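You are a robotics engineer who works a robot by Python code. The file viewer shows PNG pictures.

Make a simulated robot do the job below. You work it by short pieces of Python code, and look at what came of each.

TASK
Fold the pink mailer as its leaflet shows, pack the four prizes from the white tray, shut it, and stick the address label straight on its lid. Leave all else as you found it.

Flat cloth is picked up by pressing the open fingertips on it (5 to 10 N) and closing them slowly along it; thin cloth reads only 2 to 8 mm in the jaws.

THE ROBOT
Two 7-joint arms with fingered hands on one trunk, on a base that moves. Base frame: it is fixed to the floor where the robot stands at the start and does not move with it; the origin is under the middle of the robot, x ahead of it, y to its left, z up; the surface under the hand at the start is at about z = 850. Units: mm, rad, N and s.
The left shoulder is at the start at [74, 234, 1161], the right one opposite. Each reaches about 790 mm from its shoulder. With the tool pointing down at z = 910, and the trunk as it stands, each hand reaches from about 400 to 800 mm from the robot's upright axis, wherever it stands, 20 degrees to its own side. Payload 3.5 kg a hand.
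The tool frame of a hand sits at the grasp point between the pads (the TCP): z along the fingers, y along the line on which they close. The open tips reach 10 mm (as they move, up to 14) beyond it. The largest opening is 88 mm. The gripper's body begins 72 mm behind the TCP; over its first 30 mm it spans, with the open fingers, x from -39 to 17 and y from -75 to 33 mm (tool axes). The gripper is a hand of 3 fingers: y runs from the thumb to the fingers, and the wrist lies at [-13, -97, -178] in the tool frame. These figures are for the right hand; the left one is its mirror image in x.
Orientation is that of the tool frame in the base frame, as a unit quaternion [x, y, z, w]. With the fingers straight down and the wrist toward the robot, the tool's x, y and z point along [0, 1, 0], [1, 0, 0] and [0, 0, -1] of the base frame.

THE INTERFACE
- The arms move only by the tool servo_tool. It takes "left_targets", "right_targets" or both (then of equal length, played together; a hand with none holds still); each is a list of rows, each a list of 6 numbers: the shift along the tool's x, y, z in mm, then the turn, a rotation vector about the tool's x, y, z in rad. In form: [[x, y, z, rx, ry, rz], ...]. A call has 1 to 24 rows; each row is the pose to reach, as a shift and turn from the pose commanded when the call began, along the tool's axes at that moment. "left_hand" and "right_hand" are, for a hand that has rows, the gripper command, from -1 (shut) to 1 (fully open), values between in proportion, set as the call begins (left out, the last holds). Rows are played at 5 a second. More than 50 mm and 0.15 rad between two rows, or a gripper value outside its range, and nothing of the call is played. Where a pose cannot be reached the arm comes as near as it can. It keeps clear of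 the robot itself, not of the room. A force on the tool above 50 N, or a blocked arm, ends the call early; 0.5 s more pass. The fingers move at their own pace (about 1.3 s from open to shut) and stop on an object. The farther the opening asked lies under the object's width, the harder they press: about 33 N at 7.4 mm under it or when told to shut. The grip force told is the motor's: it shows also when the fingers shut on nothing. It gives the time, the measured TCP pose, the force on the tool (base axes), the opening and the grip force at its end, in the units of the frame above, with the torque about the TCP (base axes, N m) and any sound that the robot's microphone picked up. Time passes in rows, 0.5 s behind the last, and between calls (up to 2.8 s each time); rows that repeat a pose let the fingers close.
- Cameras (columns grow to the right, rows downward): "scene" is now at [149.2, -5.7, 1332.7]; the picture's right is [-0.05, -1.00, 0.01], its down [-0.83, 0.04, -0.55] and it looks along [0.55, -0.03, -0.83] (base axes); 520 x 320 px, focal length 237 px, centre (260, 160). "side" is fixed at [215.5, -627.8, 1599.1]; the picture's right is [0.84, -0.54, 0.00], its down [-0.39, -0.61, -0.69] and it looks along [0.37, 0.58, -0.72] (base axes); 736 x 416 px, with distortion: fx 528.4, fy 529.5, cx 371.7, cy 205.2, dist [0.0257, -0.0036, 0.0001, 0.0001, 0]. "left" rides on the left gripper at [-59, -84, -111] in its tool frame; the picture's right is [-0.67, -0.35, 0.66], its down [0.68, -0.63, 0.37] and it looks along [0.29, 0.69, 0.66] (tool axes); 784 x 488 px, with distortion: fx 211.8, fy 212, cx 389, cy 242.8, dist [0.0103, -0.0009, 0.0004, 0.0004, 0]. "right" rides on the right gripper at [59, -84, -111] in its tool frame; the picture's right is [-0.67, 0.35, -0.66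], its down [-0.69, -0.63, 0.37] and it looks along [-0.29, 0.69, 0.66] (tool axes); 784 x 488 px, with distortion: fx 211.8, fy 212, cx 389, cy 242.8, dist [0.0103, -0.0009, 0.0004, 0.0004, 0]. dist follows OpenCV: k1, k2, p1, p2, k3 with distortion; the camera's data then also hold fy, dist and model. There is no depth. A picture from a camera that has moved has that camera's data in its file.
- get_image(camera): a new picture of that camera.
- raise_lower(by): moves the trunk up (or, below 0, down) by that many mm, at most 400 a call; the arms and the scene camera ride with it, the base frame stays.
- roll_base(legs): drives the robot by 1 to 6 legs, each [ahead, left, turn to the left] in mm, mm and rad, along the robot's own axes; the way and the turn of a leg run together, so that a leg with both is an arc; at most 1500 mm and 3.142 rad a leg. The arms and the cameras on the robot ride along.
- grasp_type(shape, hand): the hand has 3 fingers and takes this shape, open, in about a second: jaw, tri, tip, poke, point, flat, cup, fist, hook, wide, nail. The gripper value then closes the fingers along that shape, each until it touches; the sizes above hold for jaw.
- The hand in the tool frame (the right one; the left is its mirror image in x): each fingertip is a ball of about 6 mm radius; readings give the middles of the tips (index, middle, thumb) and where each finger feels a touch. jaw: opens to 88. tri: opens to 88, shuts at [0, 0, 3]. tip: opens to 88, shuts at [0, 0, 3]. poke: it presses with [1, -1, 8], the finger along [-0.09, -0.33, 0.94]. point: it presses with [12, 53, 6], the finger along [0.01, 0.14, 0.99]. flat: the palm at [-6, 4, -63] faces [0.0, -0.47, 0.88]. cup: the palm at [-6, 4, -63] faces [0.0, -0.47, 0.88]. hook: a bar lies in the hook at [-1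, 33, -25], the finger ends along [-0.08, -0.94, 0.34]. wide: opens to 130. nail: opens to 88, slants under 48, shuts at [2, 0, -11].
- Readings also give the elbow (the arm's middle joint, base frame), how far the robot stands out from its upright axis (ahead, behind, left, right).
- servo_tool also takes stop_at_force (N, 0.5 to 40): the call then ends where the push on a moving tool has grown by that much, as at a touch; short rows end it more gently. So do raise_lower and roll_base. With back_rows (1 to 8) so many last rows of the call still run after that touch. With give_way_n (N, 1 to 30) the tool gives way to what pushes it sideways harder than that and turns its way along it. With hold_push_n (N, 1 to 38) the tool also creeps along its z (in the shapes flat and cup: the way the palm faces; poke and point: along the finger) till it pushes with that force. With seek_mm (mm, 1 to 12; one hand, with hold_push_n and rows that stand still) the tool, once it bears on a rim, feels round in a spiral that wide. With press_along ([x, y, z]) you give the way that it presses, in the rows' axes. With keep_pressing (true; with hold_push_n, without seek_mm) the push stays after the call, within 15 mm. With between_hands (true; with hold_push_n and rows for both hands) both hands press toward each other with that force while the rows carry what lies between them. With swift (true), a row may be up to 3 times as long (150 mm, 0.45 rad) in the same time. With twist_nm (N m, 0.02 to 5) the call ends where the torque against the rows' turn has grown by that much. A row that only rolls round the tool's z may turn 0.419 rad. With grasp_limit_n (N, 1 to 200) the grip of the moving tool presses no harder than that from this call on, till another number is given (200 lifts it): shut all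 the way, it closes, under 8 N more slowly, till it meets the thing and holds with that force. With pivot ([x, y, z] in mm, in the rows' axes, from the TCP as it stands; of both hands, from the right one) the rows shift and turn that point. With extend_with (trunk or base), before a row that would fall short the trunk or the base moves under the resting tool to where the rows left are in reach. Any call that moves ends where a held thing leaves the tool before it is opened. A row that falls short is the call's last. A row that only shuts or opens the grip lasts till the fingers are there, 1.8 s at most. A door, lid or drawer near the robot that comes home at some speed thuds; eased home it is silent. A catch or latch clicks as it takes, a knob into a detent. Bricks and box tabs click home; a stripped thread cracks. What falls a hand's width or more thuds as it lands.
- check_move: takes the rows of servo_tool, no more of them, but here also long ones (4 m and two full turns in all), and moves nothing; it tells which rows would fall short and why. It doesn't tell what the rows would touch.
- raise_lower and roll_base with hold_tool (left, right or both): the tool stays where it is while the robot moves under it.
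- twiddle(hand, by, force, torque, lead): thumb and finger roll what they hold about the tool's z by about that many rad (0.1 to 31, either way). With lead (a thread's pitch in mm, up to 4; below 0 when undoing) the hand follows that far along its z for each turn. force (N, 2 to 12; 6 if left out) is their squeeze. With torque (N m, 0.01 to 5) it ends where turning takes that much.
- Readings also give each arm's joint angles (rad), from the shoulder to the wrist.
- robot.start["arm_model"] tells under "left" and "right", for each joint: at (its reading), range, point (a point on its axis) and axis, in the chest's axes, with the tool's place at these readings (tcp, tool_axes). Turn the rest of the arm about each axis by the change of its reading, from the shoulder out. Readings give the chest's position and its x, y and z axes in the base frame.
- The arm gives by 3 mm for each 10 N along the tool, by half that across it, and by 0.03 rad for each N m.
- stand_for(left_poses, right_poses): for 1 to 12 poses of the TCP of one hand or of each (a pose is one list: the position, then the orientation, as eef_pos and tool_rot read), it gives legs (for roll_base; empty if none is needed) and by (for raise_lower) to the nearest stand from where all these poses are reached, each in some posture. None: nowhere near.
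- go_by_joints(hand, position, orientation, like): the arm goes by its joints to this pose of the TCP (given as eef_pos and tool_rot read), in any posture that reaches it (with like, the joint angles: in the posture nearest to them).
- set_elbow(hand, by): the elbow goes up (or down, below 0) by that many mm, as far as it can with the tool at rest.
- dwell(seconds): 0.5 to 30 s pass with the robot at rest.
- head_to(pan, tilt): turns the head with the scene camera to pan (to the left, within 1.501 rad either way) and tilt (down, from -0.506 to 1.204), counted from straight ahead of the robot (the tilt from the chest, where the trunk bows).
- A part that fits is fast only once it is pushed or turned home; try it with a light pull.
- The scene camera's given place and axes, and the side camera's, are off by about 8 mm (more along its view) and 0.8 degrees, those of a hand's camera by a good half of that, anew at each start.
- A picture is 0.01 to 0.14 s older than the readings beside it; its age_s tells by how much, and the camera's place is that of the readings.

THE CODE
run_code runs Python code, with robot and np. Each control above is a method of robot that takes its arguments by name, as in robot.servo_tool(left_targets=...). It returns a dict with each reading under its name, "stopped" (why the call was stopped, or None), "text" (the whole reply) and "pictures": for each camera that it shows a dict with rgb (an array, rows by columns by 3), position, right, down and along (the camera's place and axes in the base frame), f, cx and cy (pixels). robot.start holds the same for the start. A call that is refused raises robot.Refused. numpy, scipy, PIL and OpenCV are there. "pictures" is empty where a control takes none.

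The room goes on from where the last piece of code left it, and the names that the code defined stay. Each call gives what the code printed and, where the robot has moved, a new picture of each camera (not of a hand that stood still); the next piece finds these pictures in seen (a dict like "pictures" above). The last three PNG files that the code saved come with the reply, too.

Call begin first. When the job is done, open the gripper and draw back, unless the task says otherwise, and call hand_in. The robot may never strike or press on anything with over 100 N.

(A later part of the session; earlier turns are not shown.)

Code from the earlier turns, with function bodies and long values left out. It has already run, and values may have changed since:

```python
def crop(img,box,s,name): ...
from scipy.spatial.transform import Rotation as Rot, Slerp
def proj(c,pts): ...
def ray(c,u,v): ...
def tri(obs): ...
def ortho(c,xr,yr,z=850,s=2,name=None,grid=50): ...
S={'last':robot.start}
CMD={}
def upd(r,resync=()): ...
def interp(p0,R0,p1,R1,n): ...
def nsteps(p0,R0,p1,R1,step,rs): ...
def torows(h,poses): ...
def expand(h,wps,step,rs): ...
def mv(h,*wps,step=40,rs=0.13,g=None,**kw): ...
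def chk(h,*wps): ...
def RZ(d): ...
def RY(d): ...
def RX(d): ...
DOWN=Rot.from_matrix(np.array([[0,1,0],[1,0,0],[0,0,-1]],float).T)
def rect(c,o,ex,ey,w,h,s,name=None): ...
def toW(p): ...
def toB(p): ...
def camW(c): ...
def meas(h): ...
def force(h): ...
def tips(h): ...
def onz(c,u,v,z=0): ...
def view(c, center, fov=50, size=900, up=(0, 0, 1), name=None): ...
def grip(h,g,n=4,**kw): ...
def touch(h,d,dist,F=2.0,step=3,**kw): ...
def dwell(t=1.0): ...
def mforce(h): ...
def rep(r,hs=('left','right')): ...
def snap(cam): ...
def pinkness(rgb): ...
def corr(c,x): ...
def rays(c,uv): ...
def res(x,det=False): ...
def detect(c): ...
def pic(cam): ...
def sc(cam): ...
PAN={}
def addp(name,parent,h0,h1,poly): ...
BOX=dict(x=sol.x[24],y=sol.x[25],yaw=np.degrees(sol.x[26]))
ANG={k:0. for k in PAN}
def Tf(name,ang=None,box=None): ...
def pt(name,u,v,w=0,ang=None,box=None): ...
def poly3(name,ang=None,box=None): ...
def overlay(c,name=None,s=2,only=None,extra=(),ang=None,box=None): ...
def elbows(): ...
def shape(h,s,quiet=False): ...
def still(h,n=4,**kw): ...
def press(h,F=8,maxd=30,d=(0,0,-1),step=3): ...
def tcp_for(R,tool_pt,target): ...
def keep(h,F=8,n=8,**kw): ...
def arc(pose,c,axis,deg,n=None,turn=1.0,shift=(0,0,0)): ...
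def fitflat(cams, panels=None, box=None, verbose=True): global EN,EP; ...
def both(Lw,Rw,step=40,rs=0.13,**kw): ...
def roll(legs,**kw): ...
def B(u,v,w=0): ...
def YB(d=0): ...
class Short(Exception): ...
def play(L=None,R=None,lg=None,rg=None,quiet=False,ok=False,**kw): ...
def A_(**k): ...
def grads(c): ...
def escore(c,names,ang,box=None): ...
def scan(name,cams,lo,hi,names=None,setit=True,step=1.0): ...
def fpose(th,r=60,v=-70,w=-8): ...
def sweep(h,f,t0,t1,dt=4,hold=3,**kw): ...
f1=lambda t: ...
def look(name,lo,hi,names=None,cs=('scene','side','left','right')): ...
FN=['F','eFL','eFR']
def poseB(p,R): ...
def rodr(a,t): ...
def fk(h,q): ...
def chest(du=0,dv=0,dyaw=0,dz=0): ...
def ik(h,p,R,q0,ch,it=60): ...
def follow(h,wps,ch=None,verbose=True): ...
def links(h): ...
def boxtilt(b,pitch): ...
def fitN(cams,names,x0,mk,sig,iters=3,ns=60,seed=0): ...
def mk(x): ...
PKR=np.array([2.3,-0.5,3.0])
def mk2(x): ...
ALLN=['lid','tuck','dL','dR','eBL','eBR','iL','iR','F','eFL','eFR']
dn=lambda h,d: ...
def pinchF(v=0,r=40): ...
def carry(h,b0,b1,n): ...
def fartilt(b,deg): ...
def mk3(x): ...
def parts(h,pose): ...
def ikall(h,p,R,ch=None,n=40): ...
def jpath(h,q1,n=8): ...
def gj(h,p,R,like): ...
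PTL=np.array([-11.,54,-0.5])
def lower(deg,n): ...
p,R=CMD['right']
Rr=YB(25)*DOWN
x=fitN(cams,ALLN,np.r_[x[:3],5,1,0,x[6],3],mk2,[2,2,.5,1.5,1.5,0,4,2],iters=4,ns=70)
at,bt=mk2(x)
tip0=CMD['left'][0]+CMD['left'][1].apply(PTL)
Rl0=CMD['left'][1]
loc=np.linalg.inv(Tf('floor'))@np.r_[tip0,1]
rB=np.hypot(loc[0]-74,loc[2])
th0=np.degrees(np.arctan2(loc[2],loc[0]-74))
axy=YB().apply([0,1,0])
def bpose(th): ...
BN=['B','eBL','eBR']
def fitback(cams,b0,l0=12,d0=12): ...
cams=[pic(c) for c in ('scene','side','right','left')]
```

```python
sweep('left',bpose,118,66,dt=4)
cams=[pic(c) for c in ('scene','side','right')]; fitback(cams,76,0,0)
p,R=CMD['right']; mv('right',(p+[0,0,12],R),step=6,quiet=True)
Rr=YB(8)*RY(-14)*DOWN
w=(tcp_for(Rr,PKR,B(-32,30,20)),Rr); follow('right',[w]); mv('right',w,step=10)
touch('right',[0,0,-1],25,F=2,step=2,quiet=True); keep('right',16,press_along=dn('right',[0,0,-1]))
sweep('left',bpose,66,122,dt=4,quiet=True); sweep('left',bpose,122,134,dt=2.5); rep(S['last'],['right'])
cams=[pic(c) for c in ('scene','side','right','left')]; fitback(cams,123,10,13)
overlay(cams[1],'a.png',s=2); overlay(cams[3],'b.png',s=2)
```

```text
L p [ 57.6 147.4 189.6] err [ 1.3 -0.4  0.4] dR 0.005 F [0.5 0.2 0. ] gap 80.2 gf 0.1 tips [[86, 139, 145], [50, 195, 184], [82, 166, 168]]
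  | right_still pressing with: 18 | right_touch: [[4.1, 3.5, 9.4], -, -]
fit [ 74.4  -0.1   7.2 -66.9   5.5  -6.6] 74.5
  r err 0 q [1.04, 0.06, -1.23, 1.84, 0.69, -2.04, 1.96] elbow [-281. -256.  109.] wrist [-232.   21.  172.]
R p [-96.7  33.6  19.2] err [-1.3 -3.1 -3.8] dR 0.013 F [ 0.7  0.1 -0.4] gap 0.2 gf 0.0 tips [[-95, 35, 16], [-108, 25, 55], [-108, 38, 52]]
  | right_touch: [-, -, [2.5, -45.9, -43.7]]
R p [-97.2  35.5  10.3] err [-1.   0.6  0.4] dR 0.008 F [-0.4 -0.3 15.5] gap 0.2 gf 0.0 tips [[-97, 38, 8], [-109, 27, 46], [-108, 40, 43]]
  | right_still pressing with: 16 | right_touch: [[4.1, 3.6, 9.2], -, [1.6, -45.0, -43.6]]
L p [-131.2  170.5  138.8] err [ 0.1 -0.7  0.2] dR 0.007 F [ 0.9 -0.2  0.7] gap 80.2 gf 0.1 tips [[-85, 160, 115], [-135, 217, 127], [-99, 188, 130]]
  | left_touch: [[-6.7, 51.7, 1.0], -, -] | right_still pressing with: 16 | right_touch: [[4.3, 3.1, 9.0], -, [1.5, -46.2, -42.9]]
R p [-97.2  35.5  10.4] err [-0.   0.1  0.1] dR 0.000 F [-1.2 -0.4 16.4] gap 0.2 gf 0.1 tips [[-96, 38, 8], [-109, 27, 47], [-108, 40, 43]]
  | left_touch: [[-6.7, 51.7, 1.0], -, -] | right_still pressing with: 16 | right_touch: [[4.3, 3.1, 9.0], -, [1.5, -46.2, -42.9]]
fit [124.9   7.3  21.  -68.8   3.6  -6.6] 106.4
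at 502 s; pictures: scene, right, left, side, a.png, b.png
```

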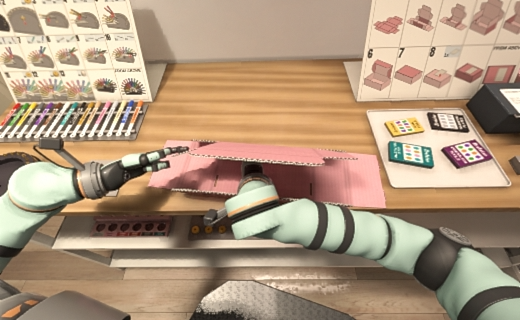

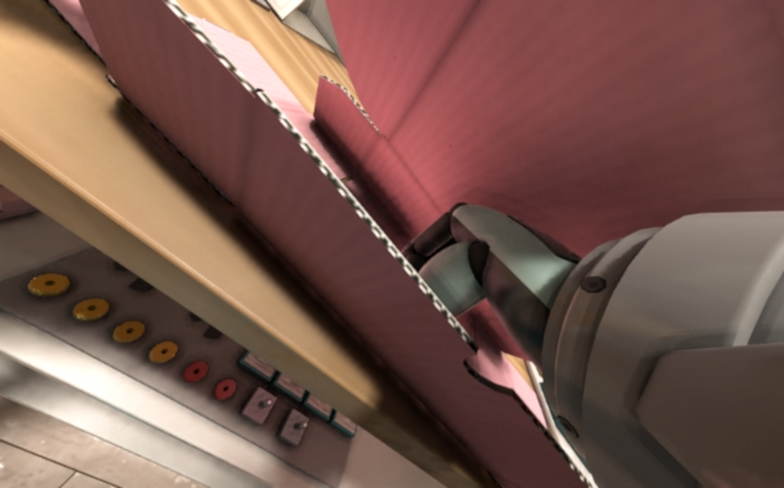

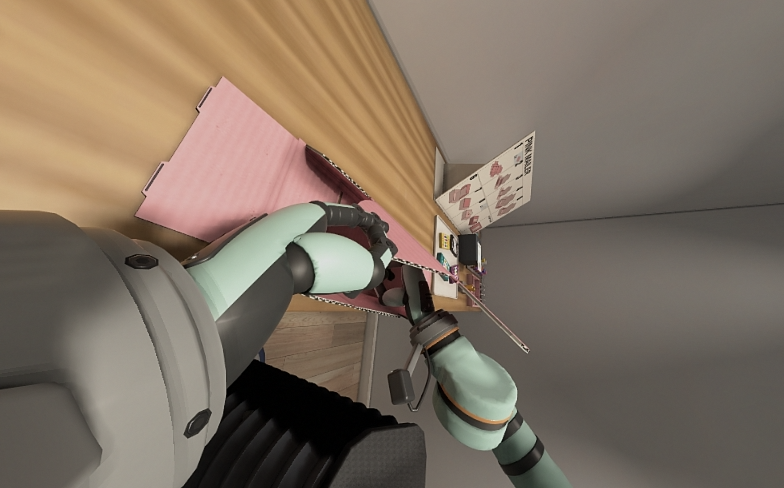

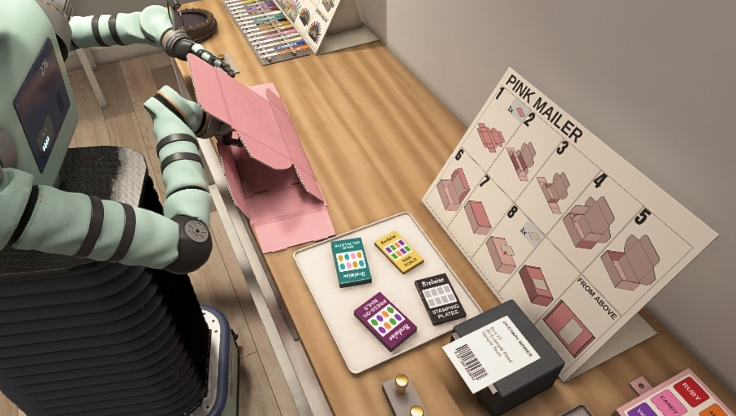

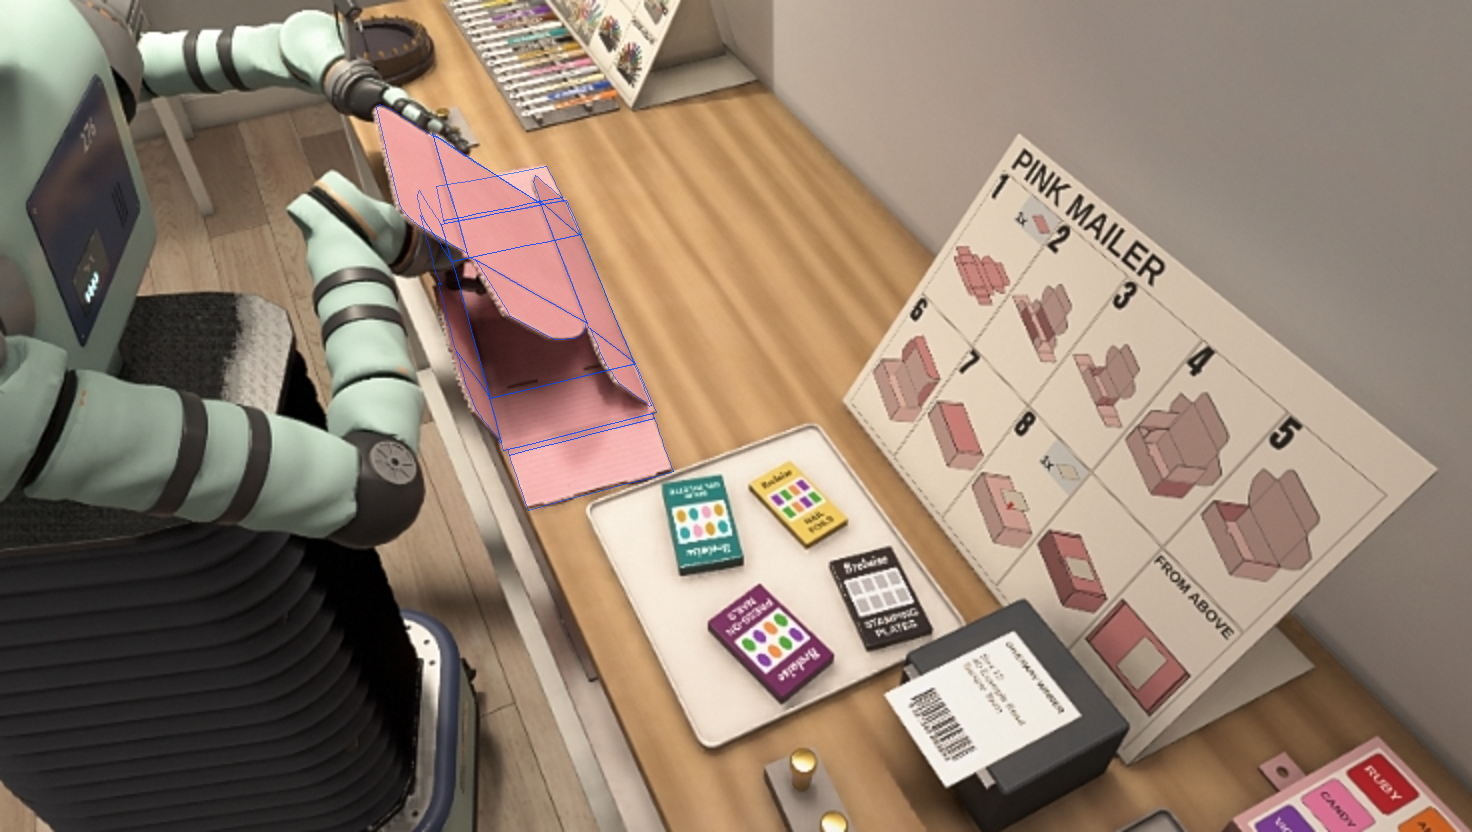

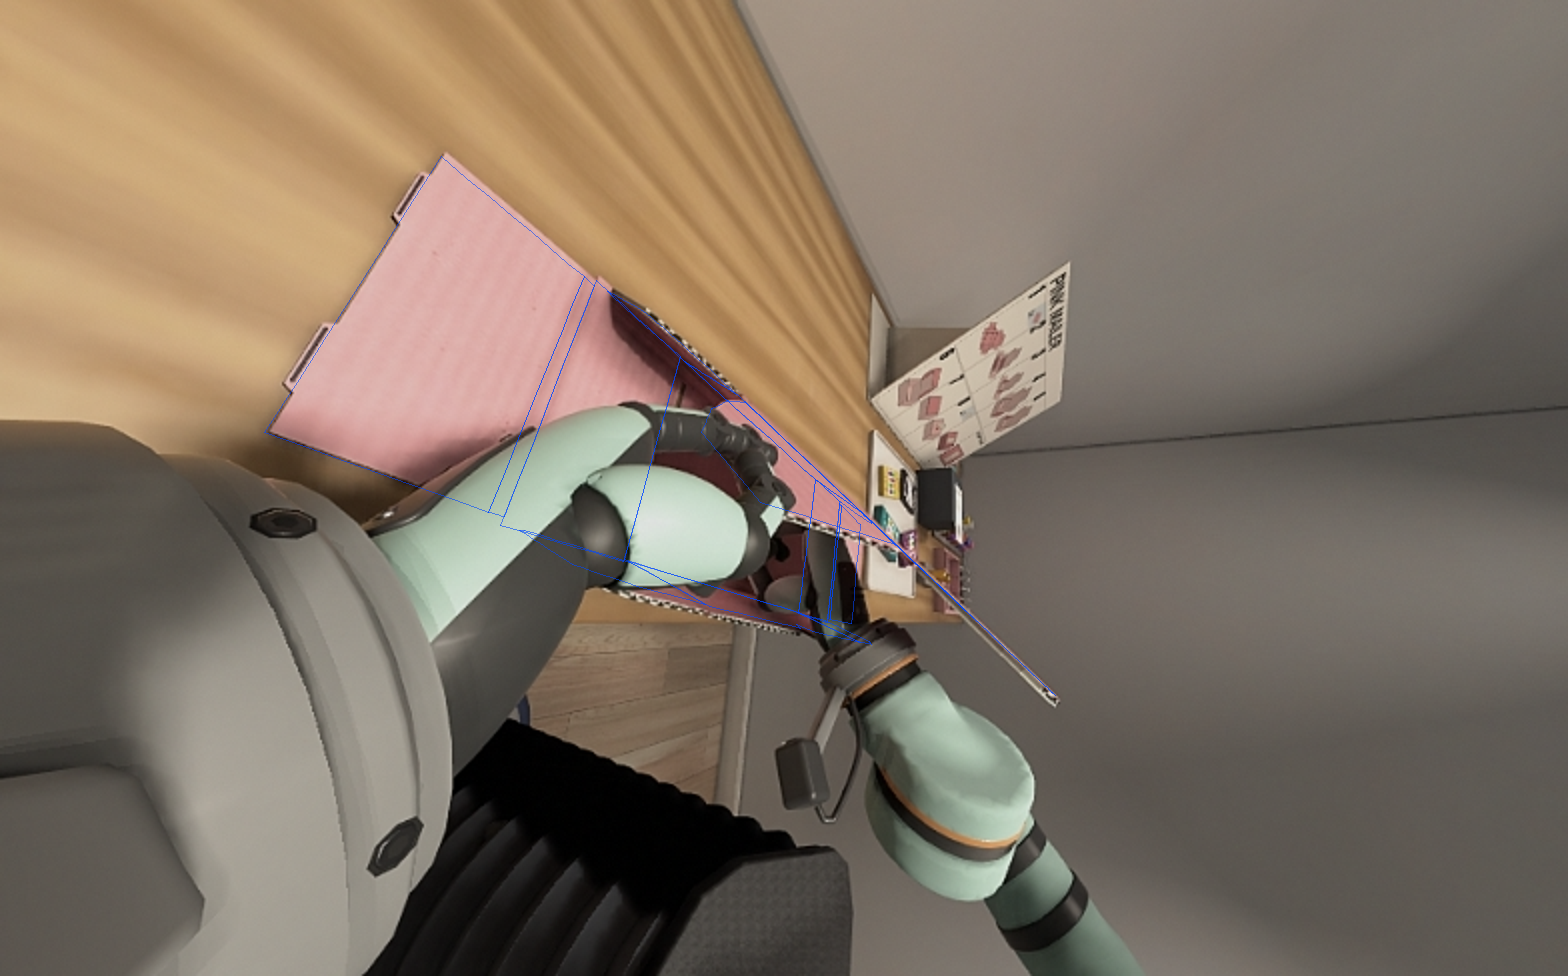

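```python
sweep('left',bpose,134,78,dt=4)
cams=[pic(c) for c in ('scene','side','right','left')]; fitback(cams,90,0,6)
scan('F',cams,50,85,FN)
overlay(cams[1],'a.png',s=2); overlay(cams[3],'b.png',s=2)
```

```text
L p [ 20.5 151.9 196.6] err [-0.1  0.2  0.4] dR 0.010 F [ 0.2  0.1 -0.3] gap 80.2 gf 0.0 tips [[53, 142, 154], [13, 199, 190], [47, 170, 177]]
  | right_still pressing with: 16 | right_touch: [[4.1, 3.8, 8.5], -, -]
fit [ 88.4   6.4  14.5 -68.5   3.4  -6.3] 96.9
F [(70.0, 106.4), (50.0, 70.4), (60.0, 69.8)]
at 506 s; pictures: scene, left, side, a.png, b.png
```

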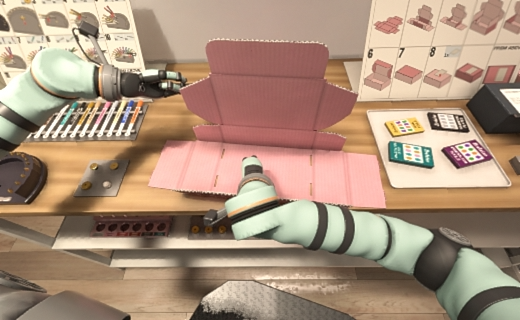

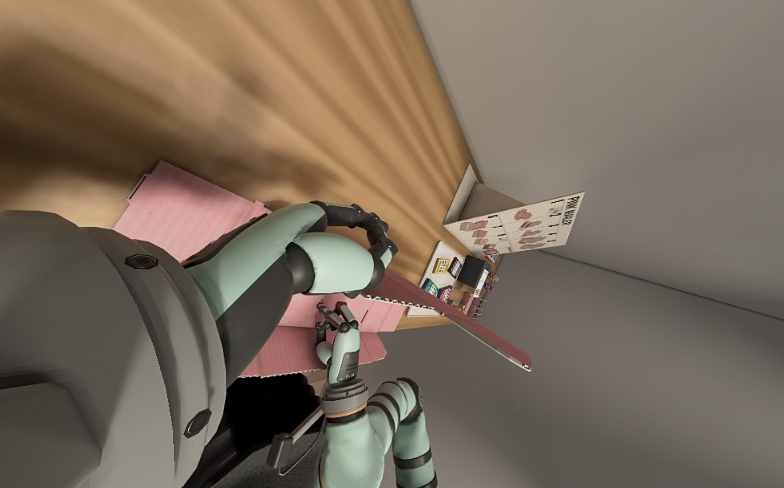

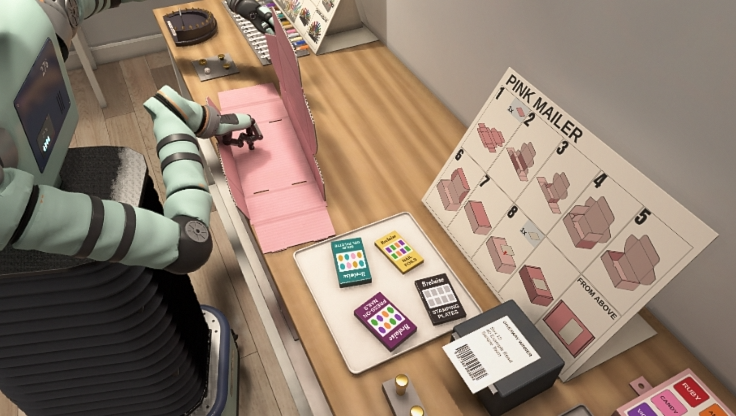

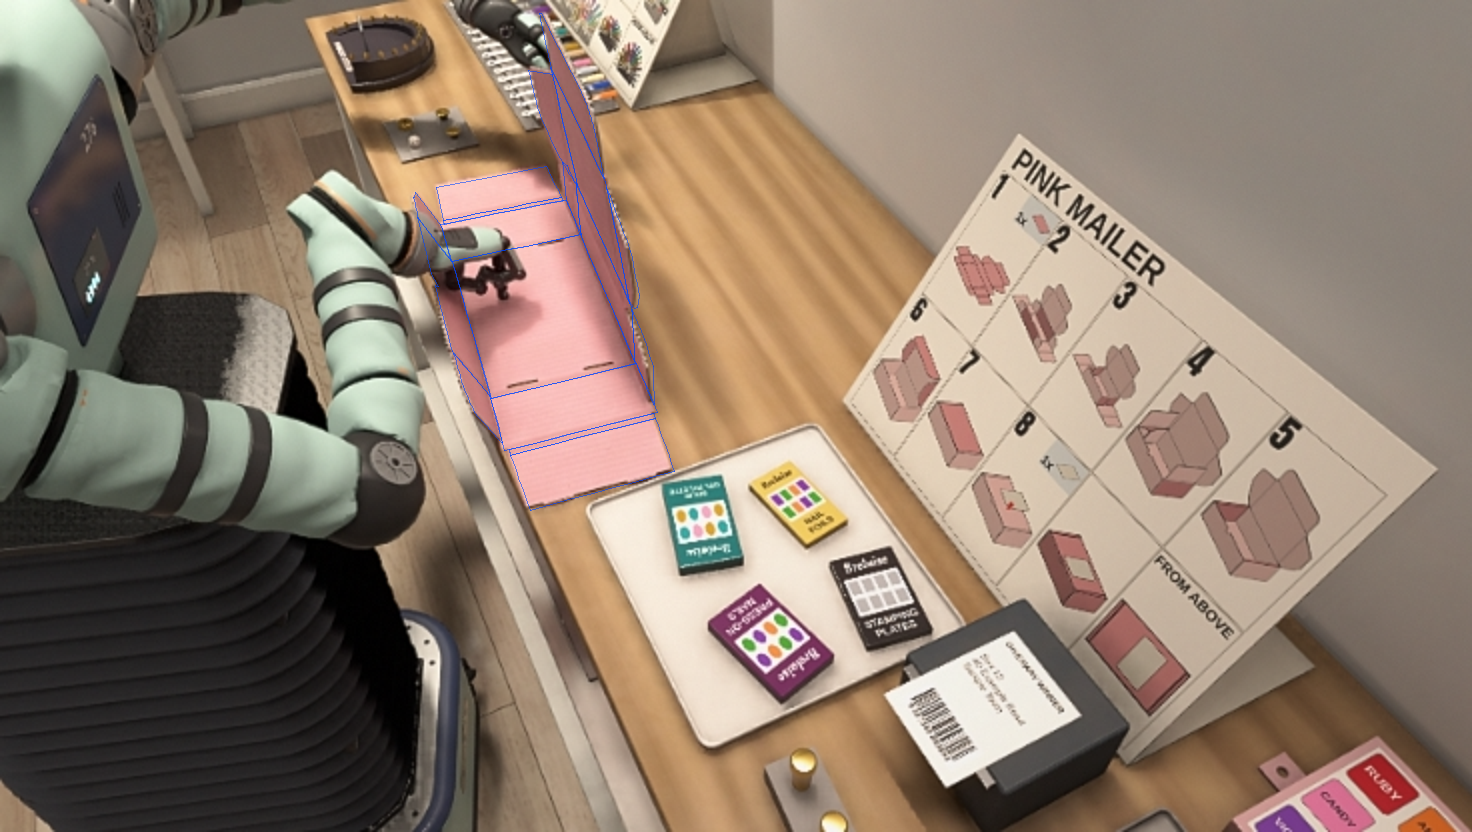

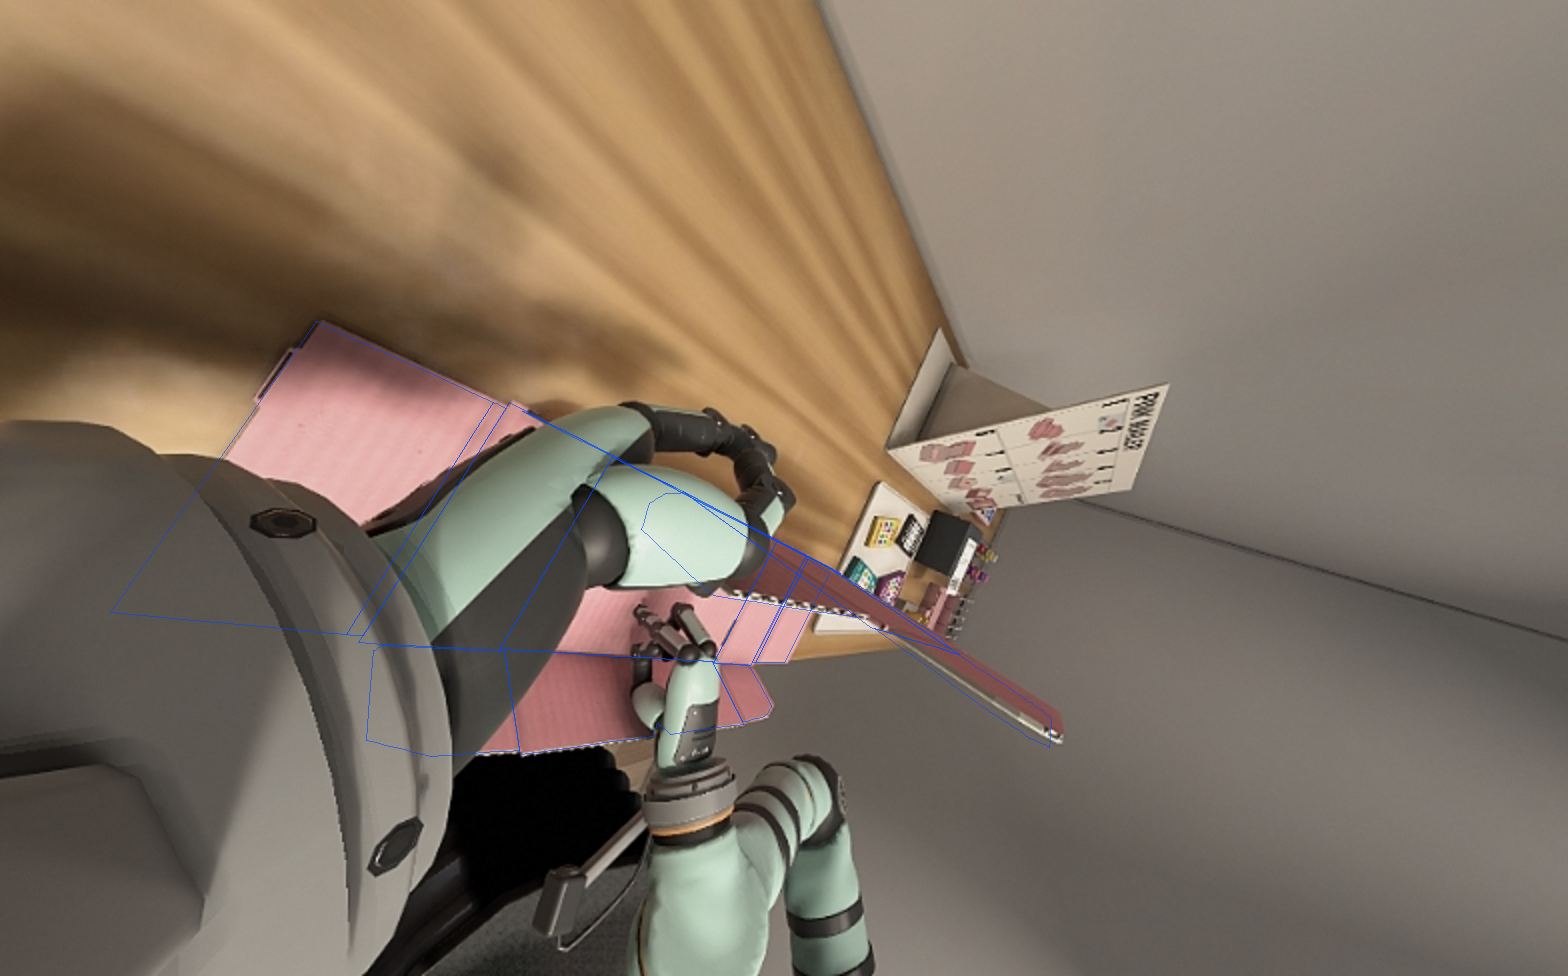

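```python
ANG.update(B=89,lid=4,dL=14)
p,R=CMD['left']; mv('left',(p+[10,70,0],R),(tcp_for(RZ(100)*RY(90)*DOWN,PTL,[-20,260,150]),RZ(100)*RY(90)*DOWN),quiet=True)
p,R=CMD['right']; mv('right',(p+[10,0,30],R),([-95,-20,150],RZ(30)*DOWN),([-70,-150,170],RZ(50)*DOWN),step=25,quiet=True)
def gobase(u,v,yaw,**kw):
    r=S['last']; b=toW(r['robot x, y, heading'][:2]+[850]); y0=np.degrees(r['robot x, y, heading'][2])+6.3
    d=RZ(-y0).apply([u-b[0],v-b[1],0]); legs=[[float(d[0]),float(d[1]),0]]
    if abs(yaw-y0)>1: legs.append([0,0,float(np.radians(yaw-y0))])
    return roll(legs,**kw)
gobase(-580,5,0,hold_tool='both')
r=upd(robot.head_to(pan=0.0,tilt=0.9)); elbows()
Rr=YB(80)*RY(-12)*DOWN
w=[(tcp_for(Rr,PKR,B(8,-25,120)),Rr),(tcp_for(Rr,PKR,B(8,-25,22)),Rr)]; follow('right',w); print(parts('right',w[1]),B(8,-25,0))
RF=YB(115)*RY(92)*DOWN
def fposeL(th,r=60,v=98): return tcp_for(RF,PTL,pt('F',-74-r,v,-8,A_(F=th))),RF
follow('left',[(fposeL(60)[0]+[0,60,70],RF),fposeL(60),fposeL(125)])
```

```text
base [-579.6   -1.8] -0.3 None
elbows [-352.7  492.7  256.8] [-290.9 -412.4  191.9] jL [0.902, 1.257, -0.529, 1.464, -1.393, 1.55, -1.574] jR [0.979, 0.826, -0.37, 1.906, 1.812, -1.843, 0.648]
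  r err 0 q [0.96, 0.44, -0.38, 1.68, 1.71, -1.66, 0.1] elbow [-273. -315.  132.] wrist [ -86. -153.  277.]
  r err 0 q [0.78, 0.35, -0.38, 1.59, 1.55, -1.53, -0.16] elbow [-312. -302.   83.] wrist [ -86. -153.  179.]
{'cam': array([-147., -108.,  116.]), 'flange': array([ -75., -106.,  143.]), 'wrist': array([ -86., -153.,  179.]), 'knuckle': array([-56.,  -6., 101.])} [-63.3 -22.3  -0. ]
  l err 0 q [0.32, 1.49, -0.24, 2.31, -1.39, 0.82, -0.84] elbow [-458.  535.  268.] wrist [-249.  338.  264.]
  l err 0 q [0.52, 1.28, -0.64, 2.32, -1.85, 0.72, -0.54] elbow [-415.  512.  210.] wrist [-249.  278.  194.]
  l err 0 q [0.69, 1.16, -0.7, 2.09, -1.75, 0.82, -0.68] elbow [-373.  488.  199.] wrist [-184.  271.  199.]
at 517 s; pictures: scene, right, left, side
```

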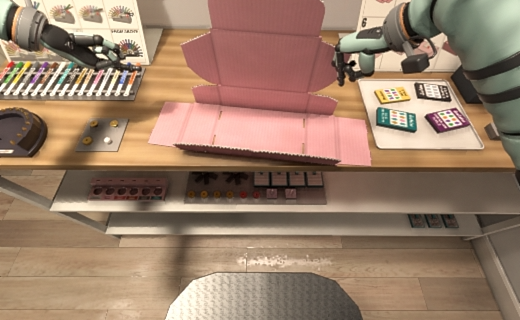

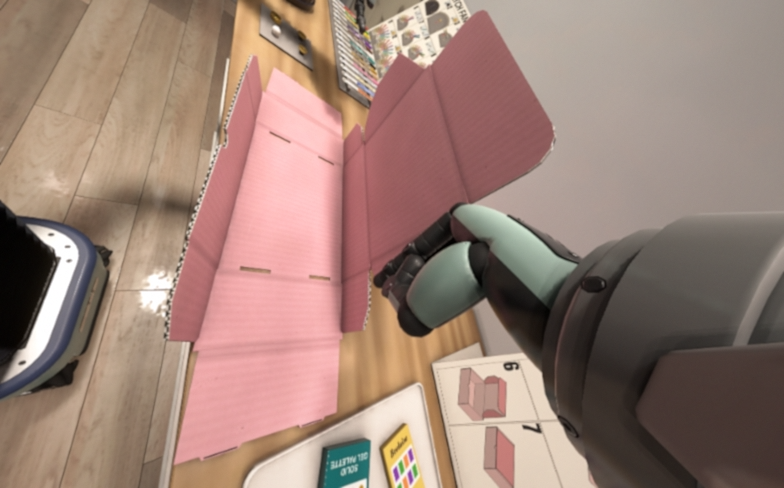

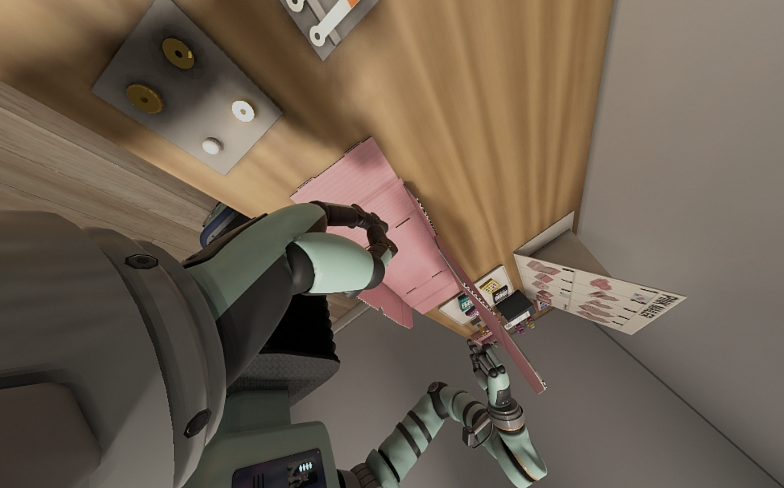

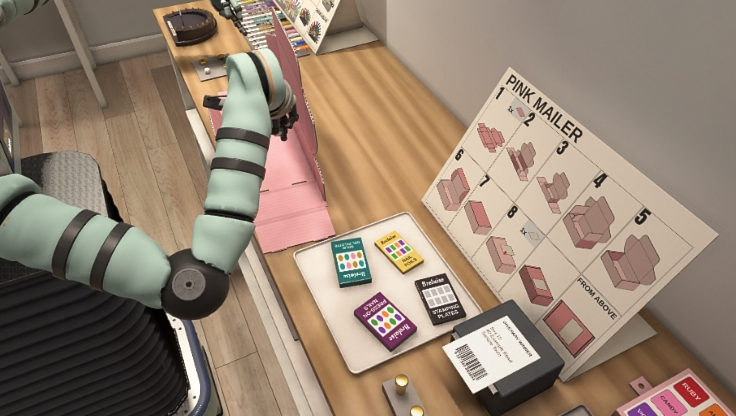

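```python
def fitall(cams,keys,sig=4,box=True,names=None,iters=4,ns=60):
    names=names or [k for k in PAN if k not in('pL','pR')]
    mkk=lambda x:(A_(**dict(zip(keys,x[3:]))),dict(BOX,x=x[0],y=x[1],yaw=x[2]))
    sg=[sig]*len(keys) if np.isscalar(sig) else list(sig)
    x=fitN(cams,names,[BOX['x'],BOX['y'],BOX['yaw']]+[ANG[k] for k in keys],mkk,([2,2,.8] if box is True else ([0,0,0] if box is False else list(box)))+sg,iters=iters,ns=ns)
    a,b=mkk(x); ANG.update(a); BOX.update(b); print({k:round(float(ANG[k])) for k in keys}); return x
def allc(cs=('scene','side','left','right')): return [pic(c) for c in cs]
cams=allc(); fitall(cams,['F','B','lid','dL','dR','tuck'],2.5)
w=[(tcp_for(Rr,PKR,B(5,0,120)),Rr),(tcp_for(Rr,PKR,B(5,0,22)),Rr)]
mv('right',*w,step=25); touch('right',[0,0,-1],25,F=2,step=2,quiet=True); keep('right',18,press_along=dn('right',[0,0,-1]))
RF=YB(115)*RY(92)*DOWN
mv('left',(fposeL(55)[0]+[0,60,80],RF),fposeL(58),step=30)
sweep('left',fposeL,58,124,dt=4,hold=5)
cams=allc(); fitall(cams,['F'],4,names=FN+['iL','iR','sL','sR']) if not ANG.update(F=122) else 0
overlay(cams[0],'a.png',s=3)
```

```text
fit [-68.7   3.8  -6.4  70.3  89.1   4.1  14.2   1.8   2.8] 112.7
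{'F': 70, 'B': 89, 'lid': 4, 'dL': 14, 'dR': 2, 'tuck': 3}
R p [-61.7   0.3  24.8] err [-0.2 -2.1 -0.2] dR 0.005 F [-0.2 -0.5  0.4] gap 0.2 gf 0.0 tips [[-64, 0, 22], [-57, -13, 61], [-69, -8, 58]]
R p [-60.3   2.5  10.7] err [0.1 1.6 0.5] dR 0.006 F [ 1.8 -1.5 16.1] gap 0.2 gf 0.0 tips [[-62, 2, 7], [-56, -11, 47], [-68, -6, 43]]
  | right_still pressing with: 18 | right_touch: [[4.0, 2.4, 8.1], -, -]
L p [-181.4  110.8  103. ] err [-1.  -0.8  1.4] dR 0.001 F [-0.3  0.1  0. ] gap 80.2 gf 0.0 tips [[-171, 112, 50], [-204, 153, 108], [-174, 137, 77]]
  | right_still pressing with: 18 | right_touch: [[3.9, 4.2, 8.8], -, -]
L p [-118.1  105.2  109.4] err [-2.7  0.9  0.2] dR 0.006 F [-3.   1.4  0.9] gap 80.2 gf 0.0 tips [[-107, 106, 59], [-141, 148, 114], [-110, 131, 83]]
  | left_touch: [[-14.6, 54.8, 5.0], -, -] | right_still pressing with: 18 | right_touch: [[3.5, 6.7, 9.6], -, -]
fit [-67.7   5.9  -6.5 121.6] 82.3
{'F': 122}
at 532 s; pictures: scene, right, left, side, a.png
```

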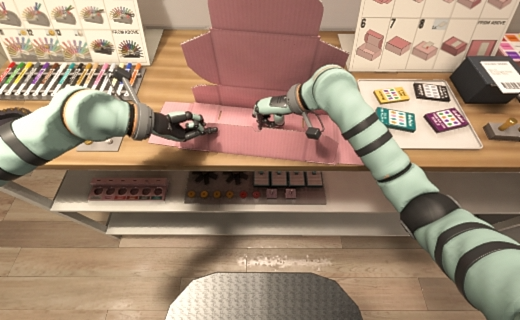

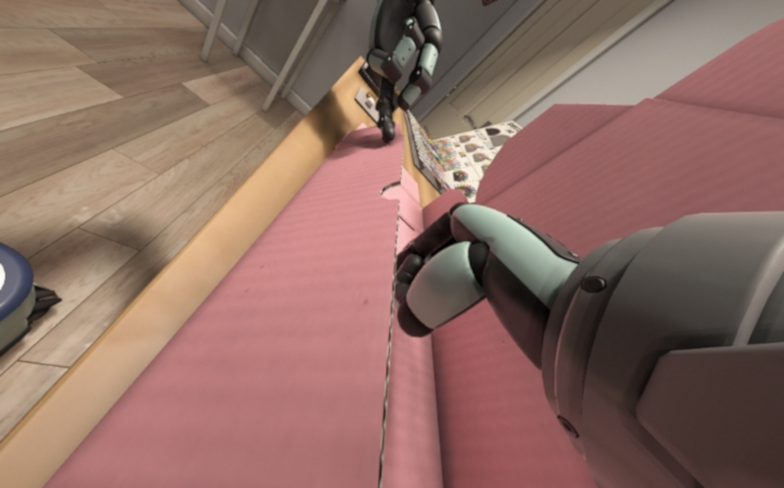

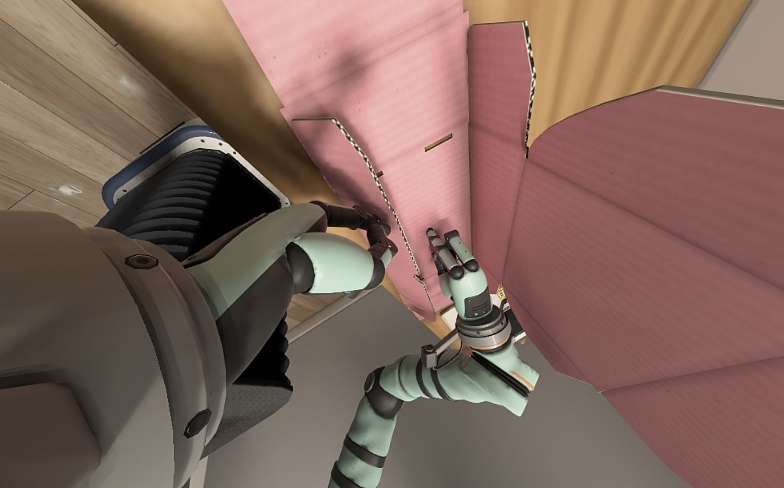

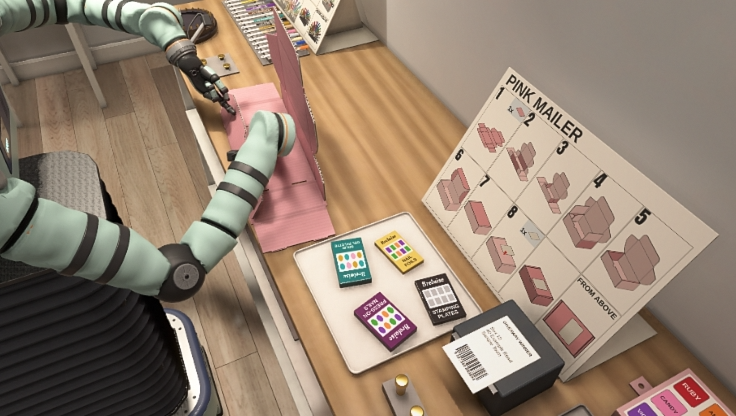

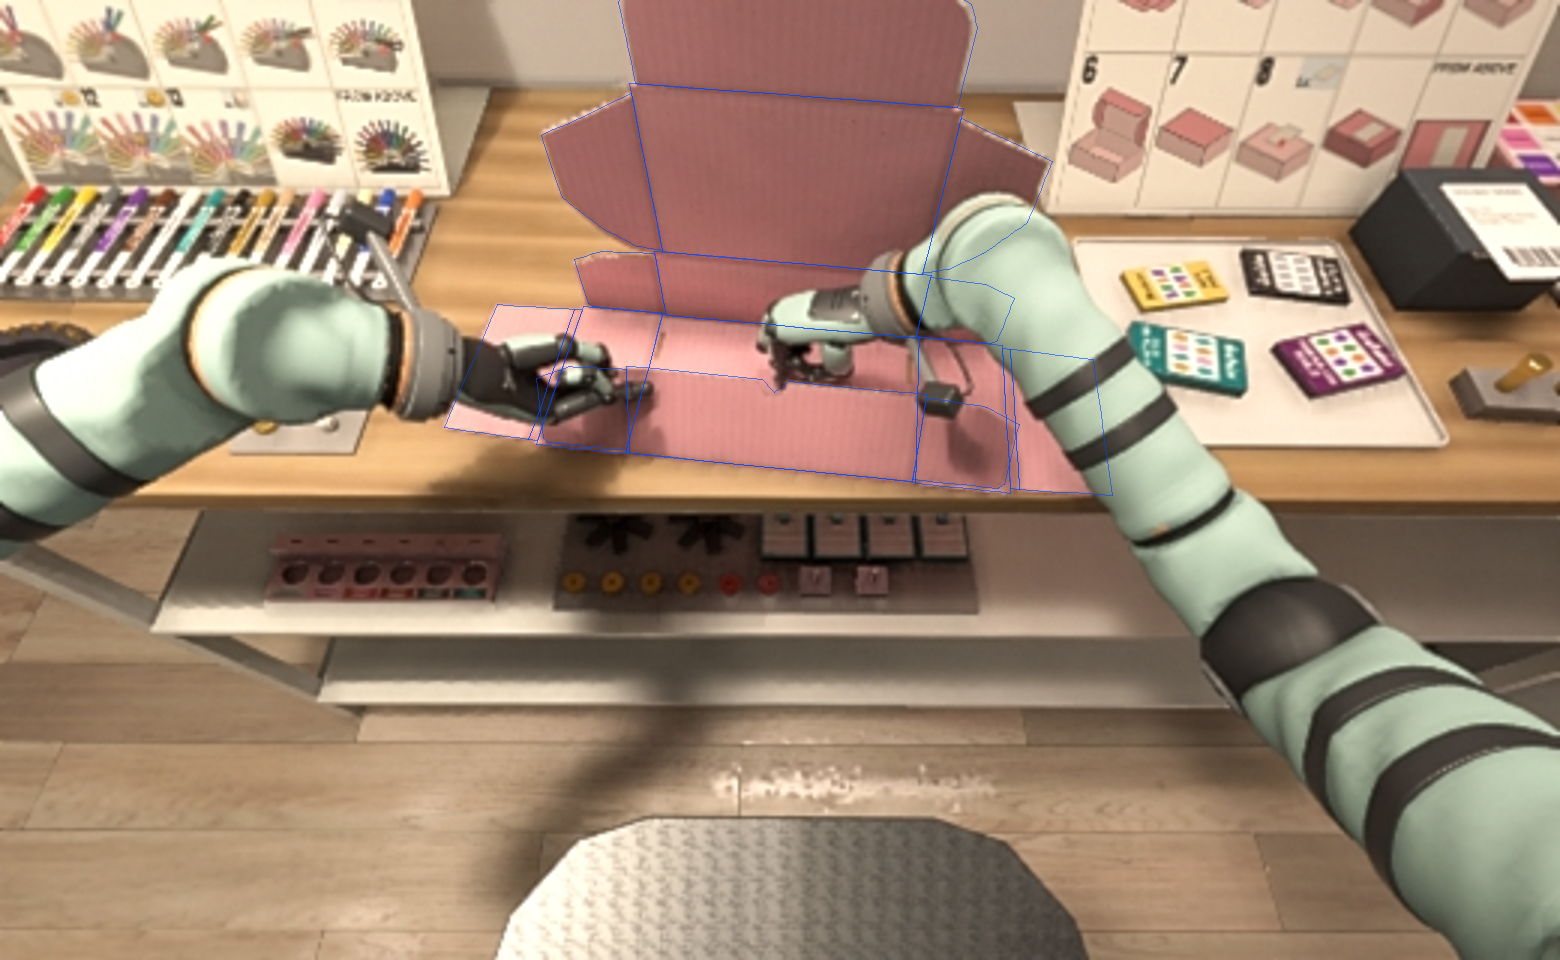

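```python
sweep('left',fposeL,124,128,dt=2,hold=5)
sweep('left',fposeL,128,76,dt=4,quiet=True)
cams=allc(); scan('F',cams,78,105,FN); fitall(cams,['F','eFL','eFR'],2,names=FN+['iL','iR','sL','sR'])
overlay(cams[3],'a.png',s=2,only=FN+['floor','B']); overlay(cams[2],'b.png',s=2,only=FN+['floor']+BN)
```

```text
L p [-112.8  105.2  108.2] err [-2.3 -0.9  1. ] dR 0.004 F [-2.9 -1.1  2.3] gap 80.2 gf 0.1 tips [[-101, 107, 56], [-135, 148, 113], [-105, 131, 82]]
  | left_touch: [[-15.8, 56.8, 4.2], -, -] | right_still pressing with: 18 | right_touch: [[2.7, 6.8, 9.6], -, -]
F [(93.0, 131.9), (91.0, 125.7)]
fit [-67.6   5.4  -6.2  94.2   1.4  -0. ] 97.4
{'F': 94, 'eFL': 1, 'eFR': 0}
at 537 s; pictures: scene, left, side, a.png, b.png
```

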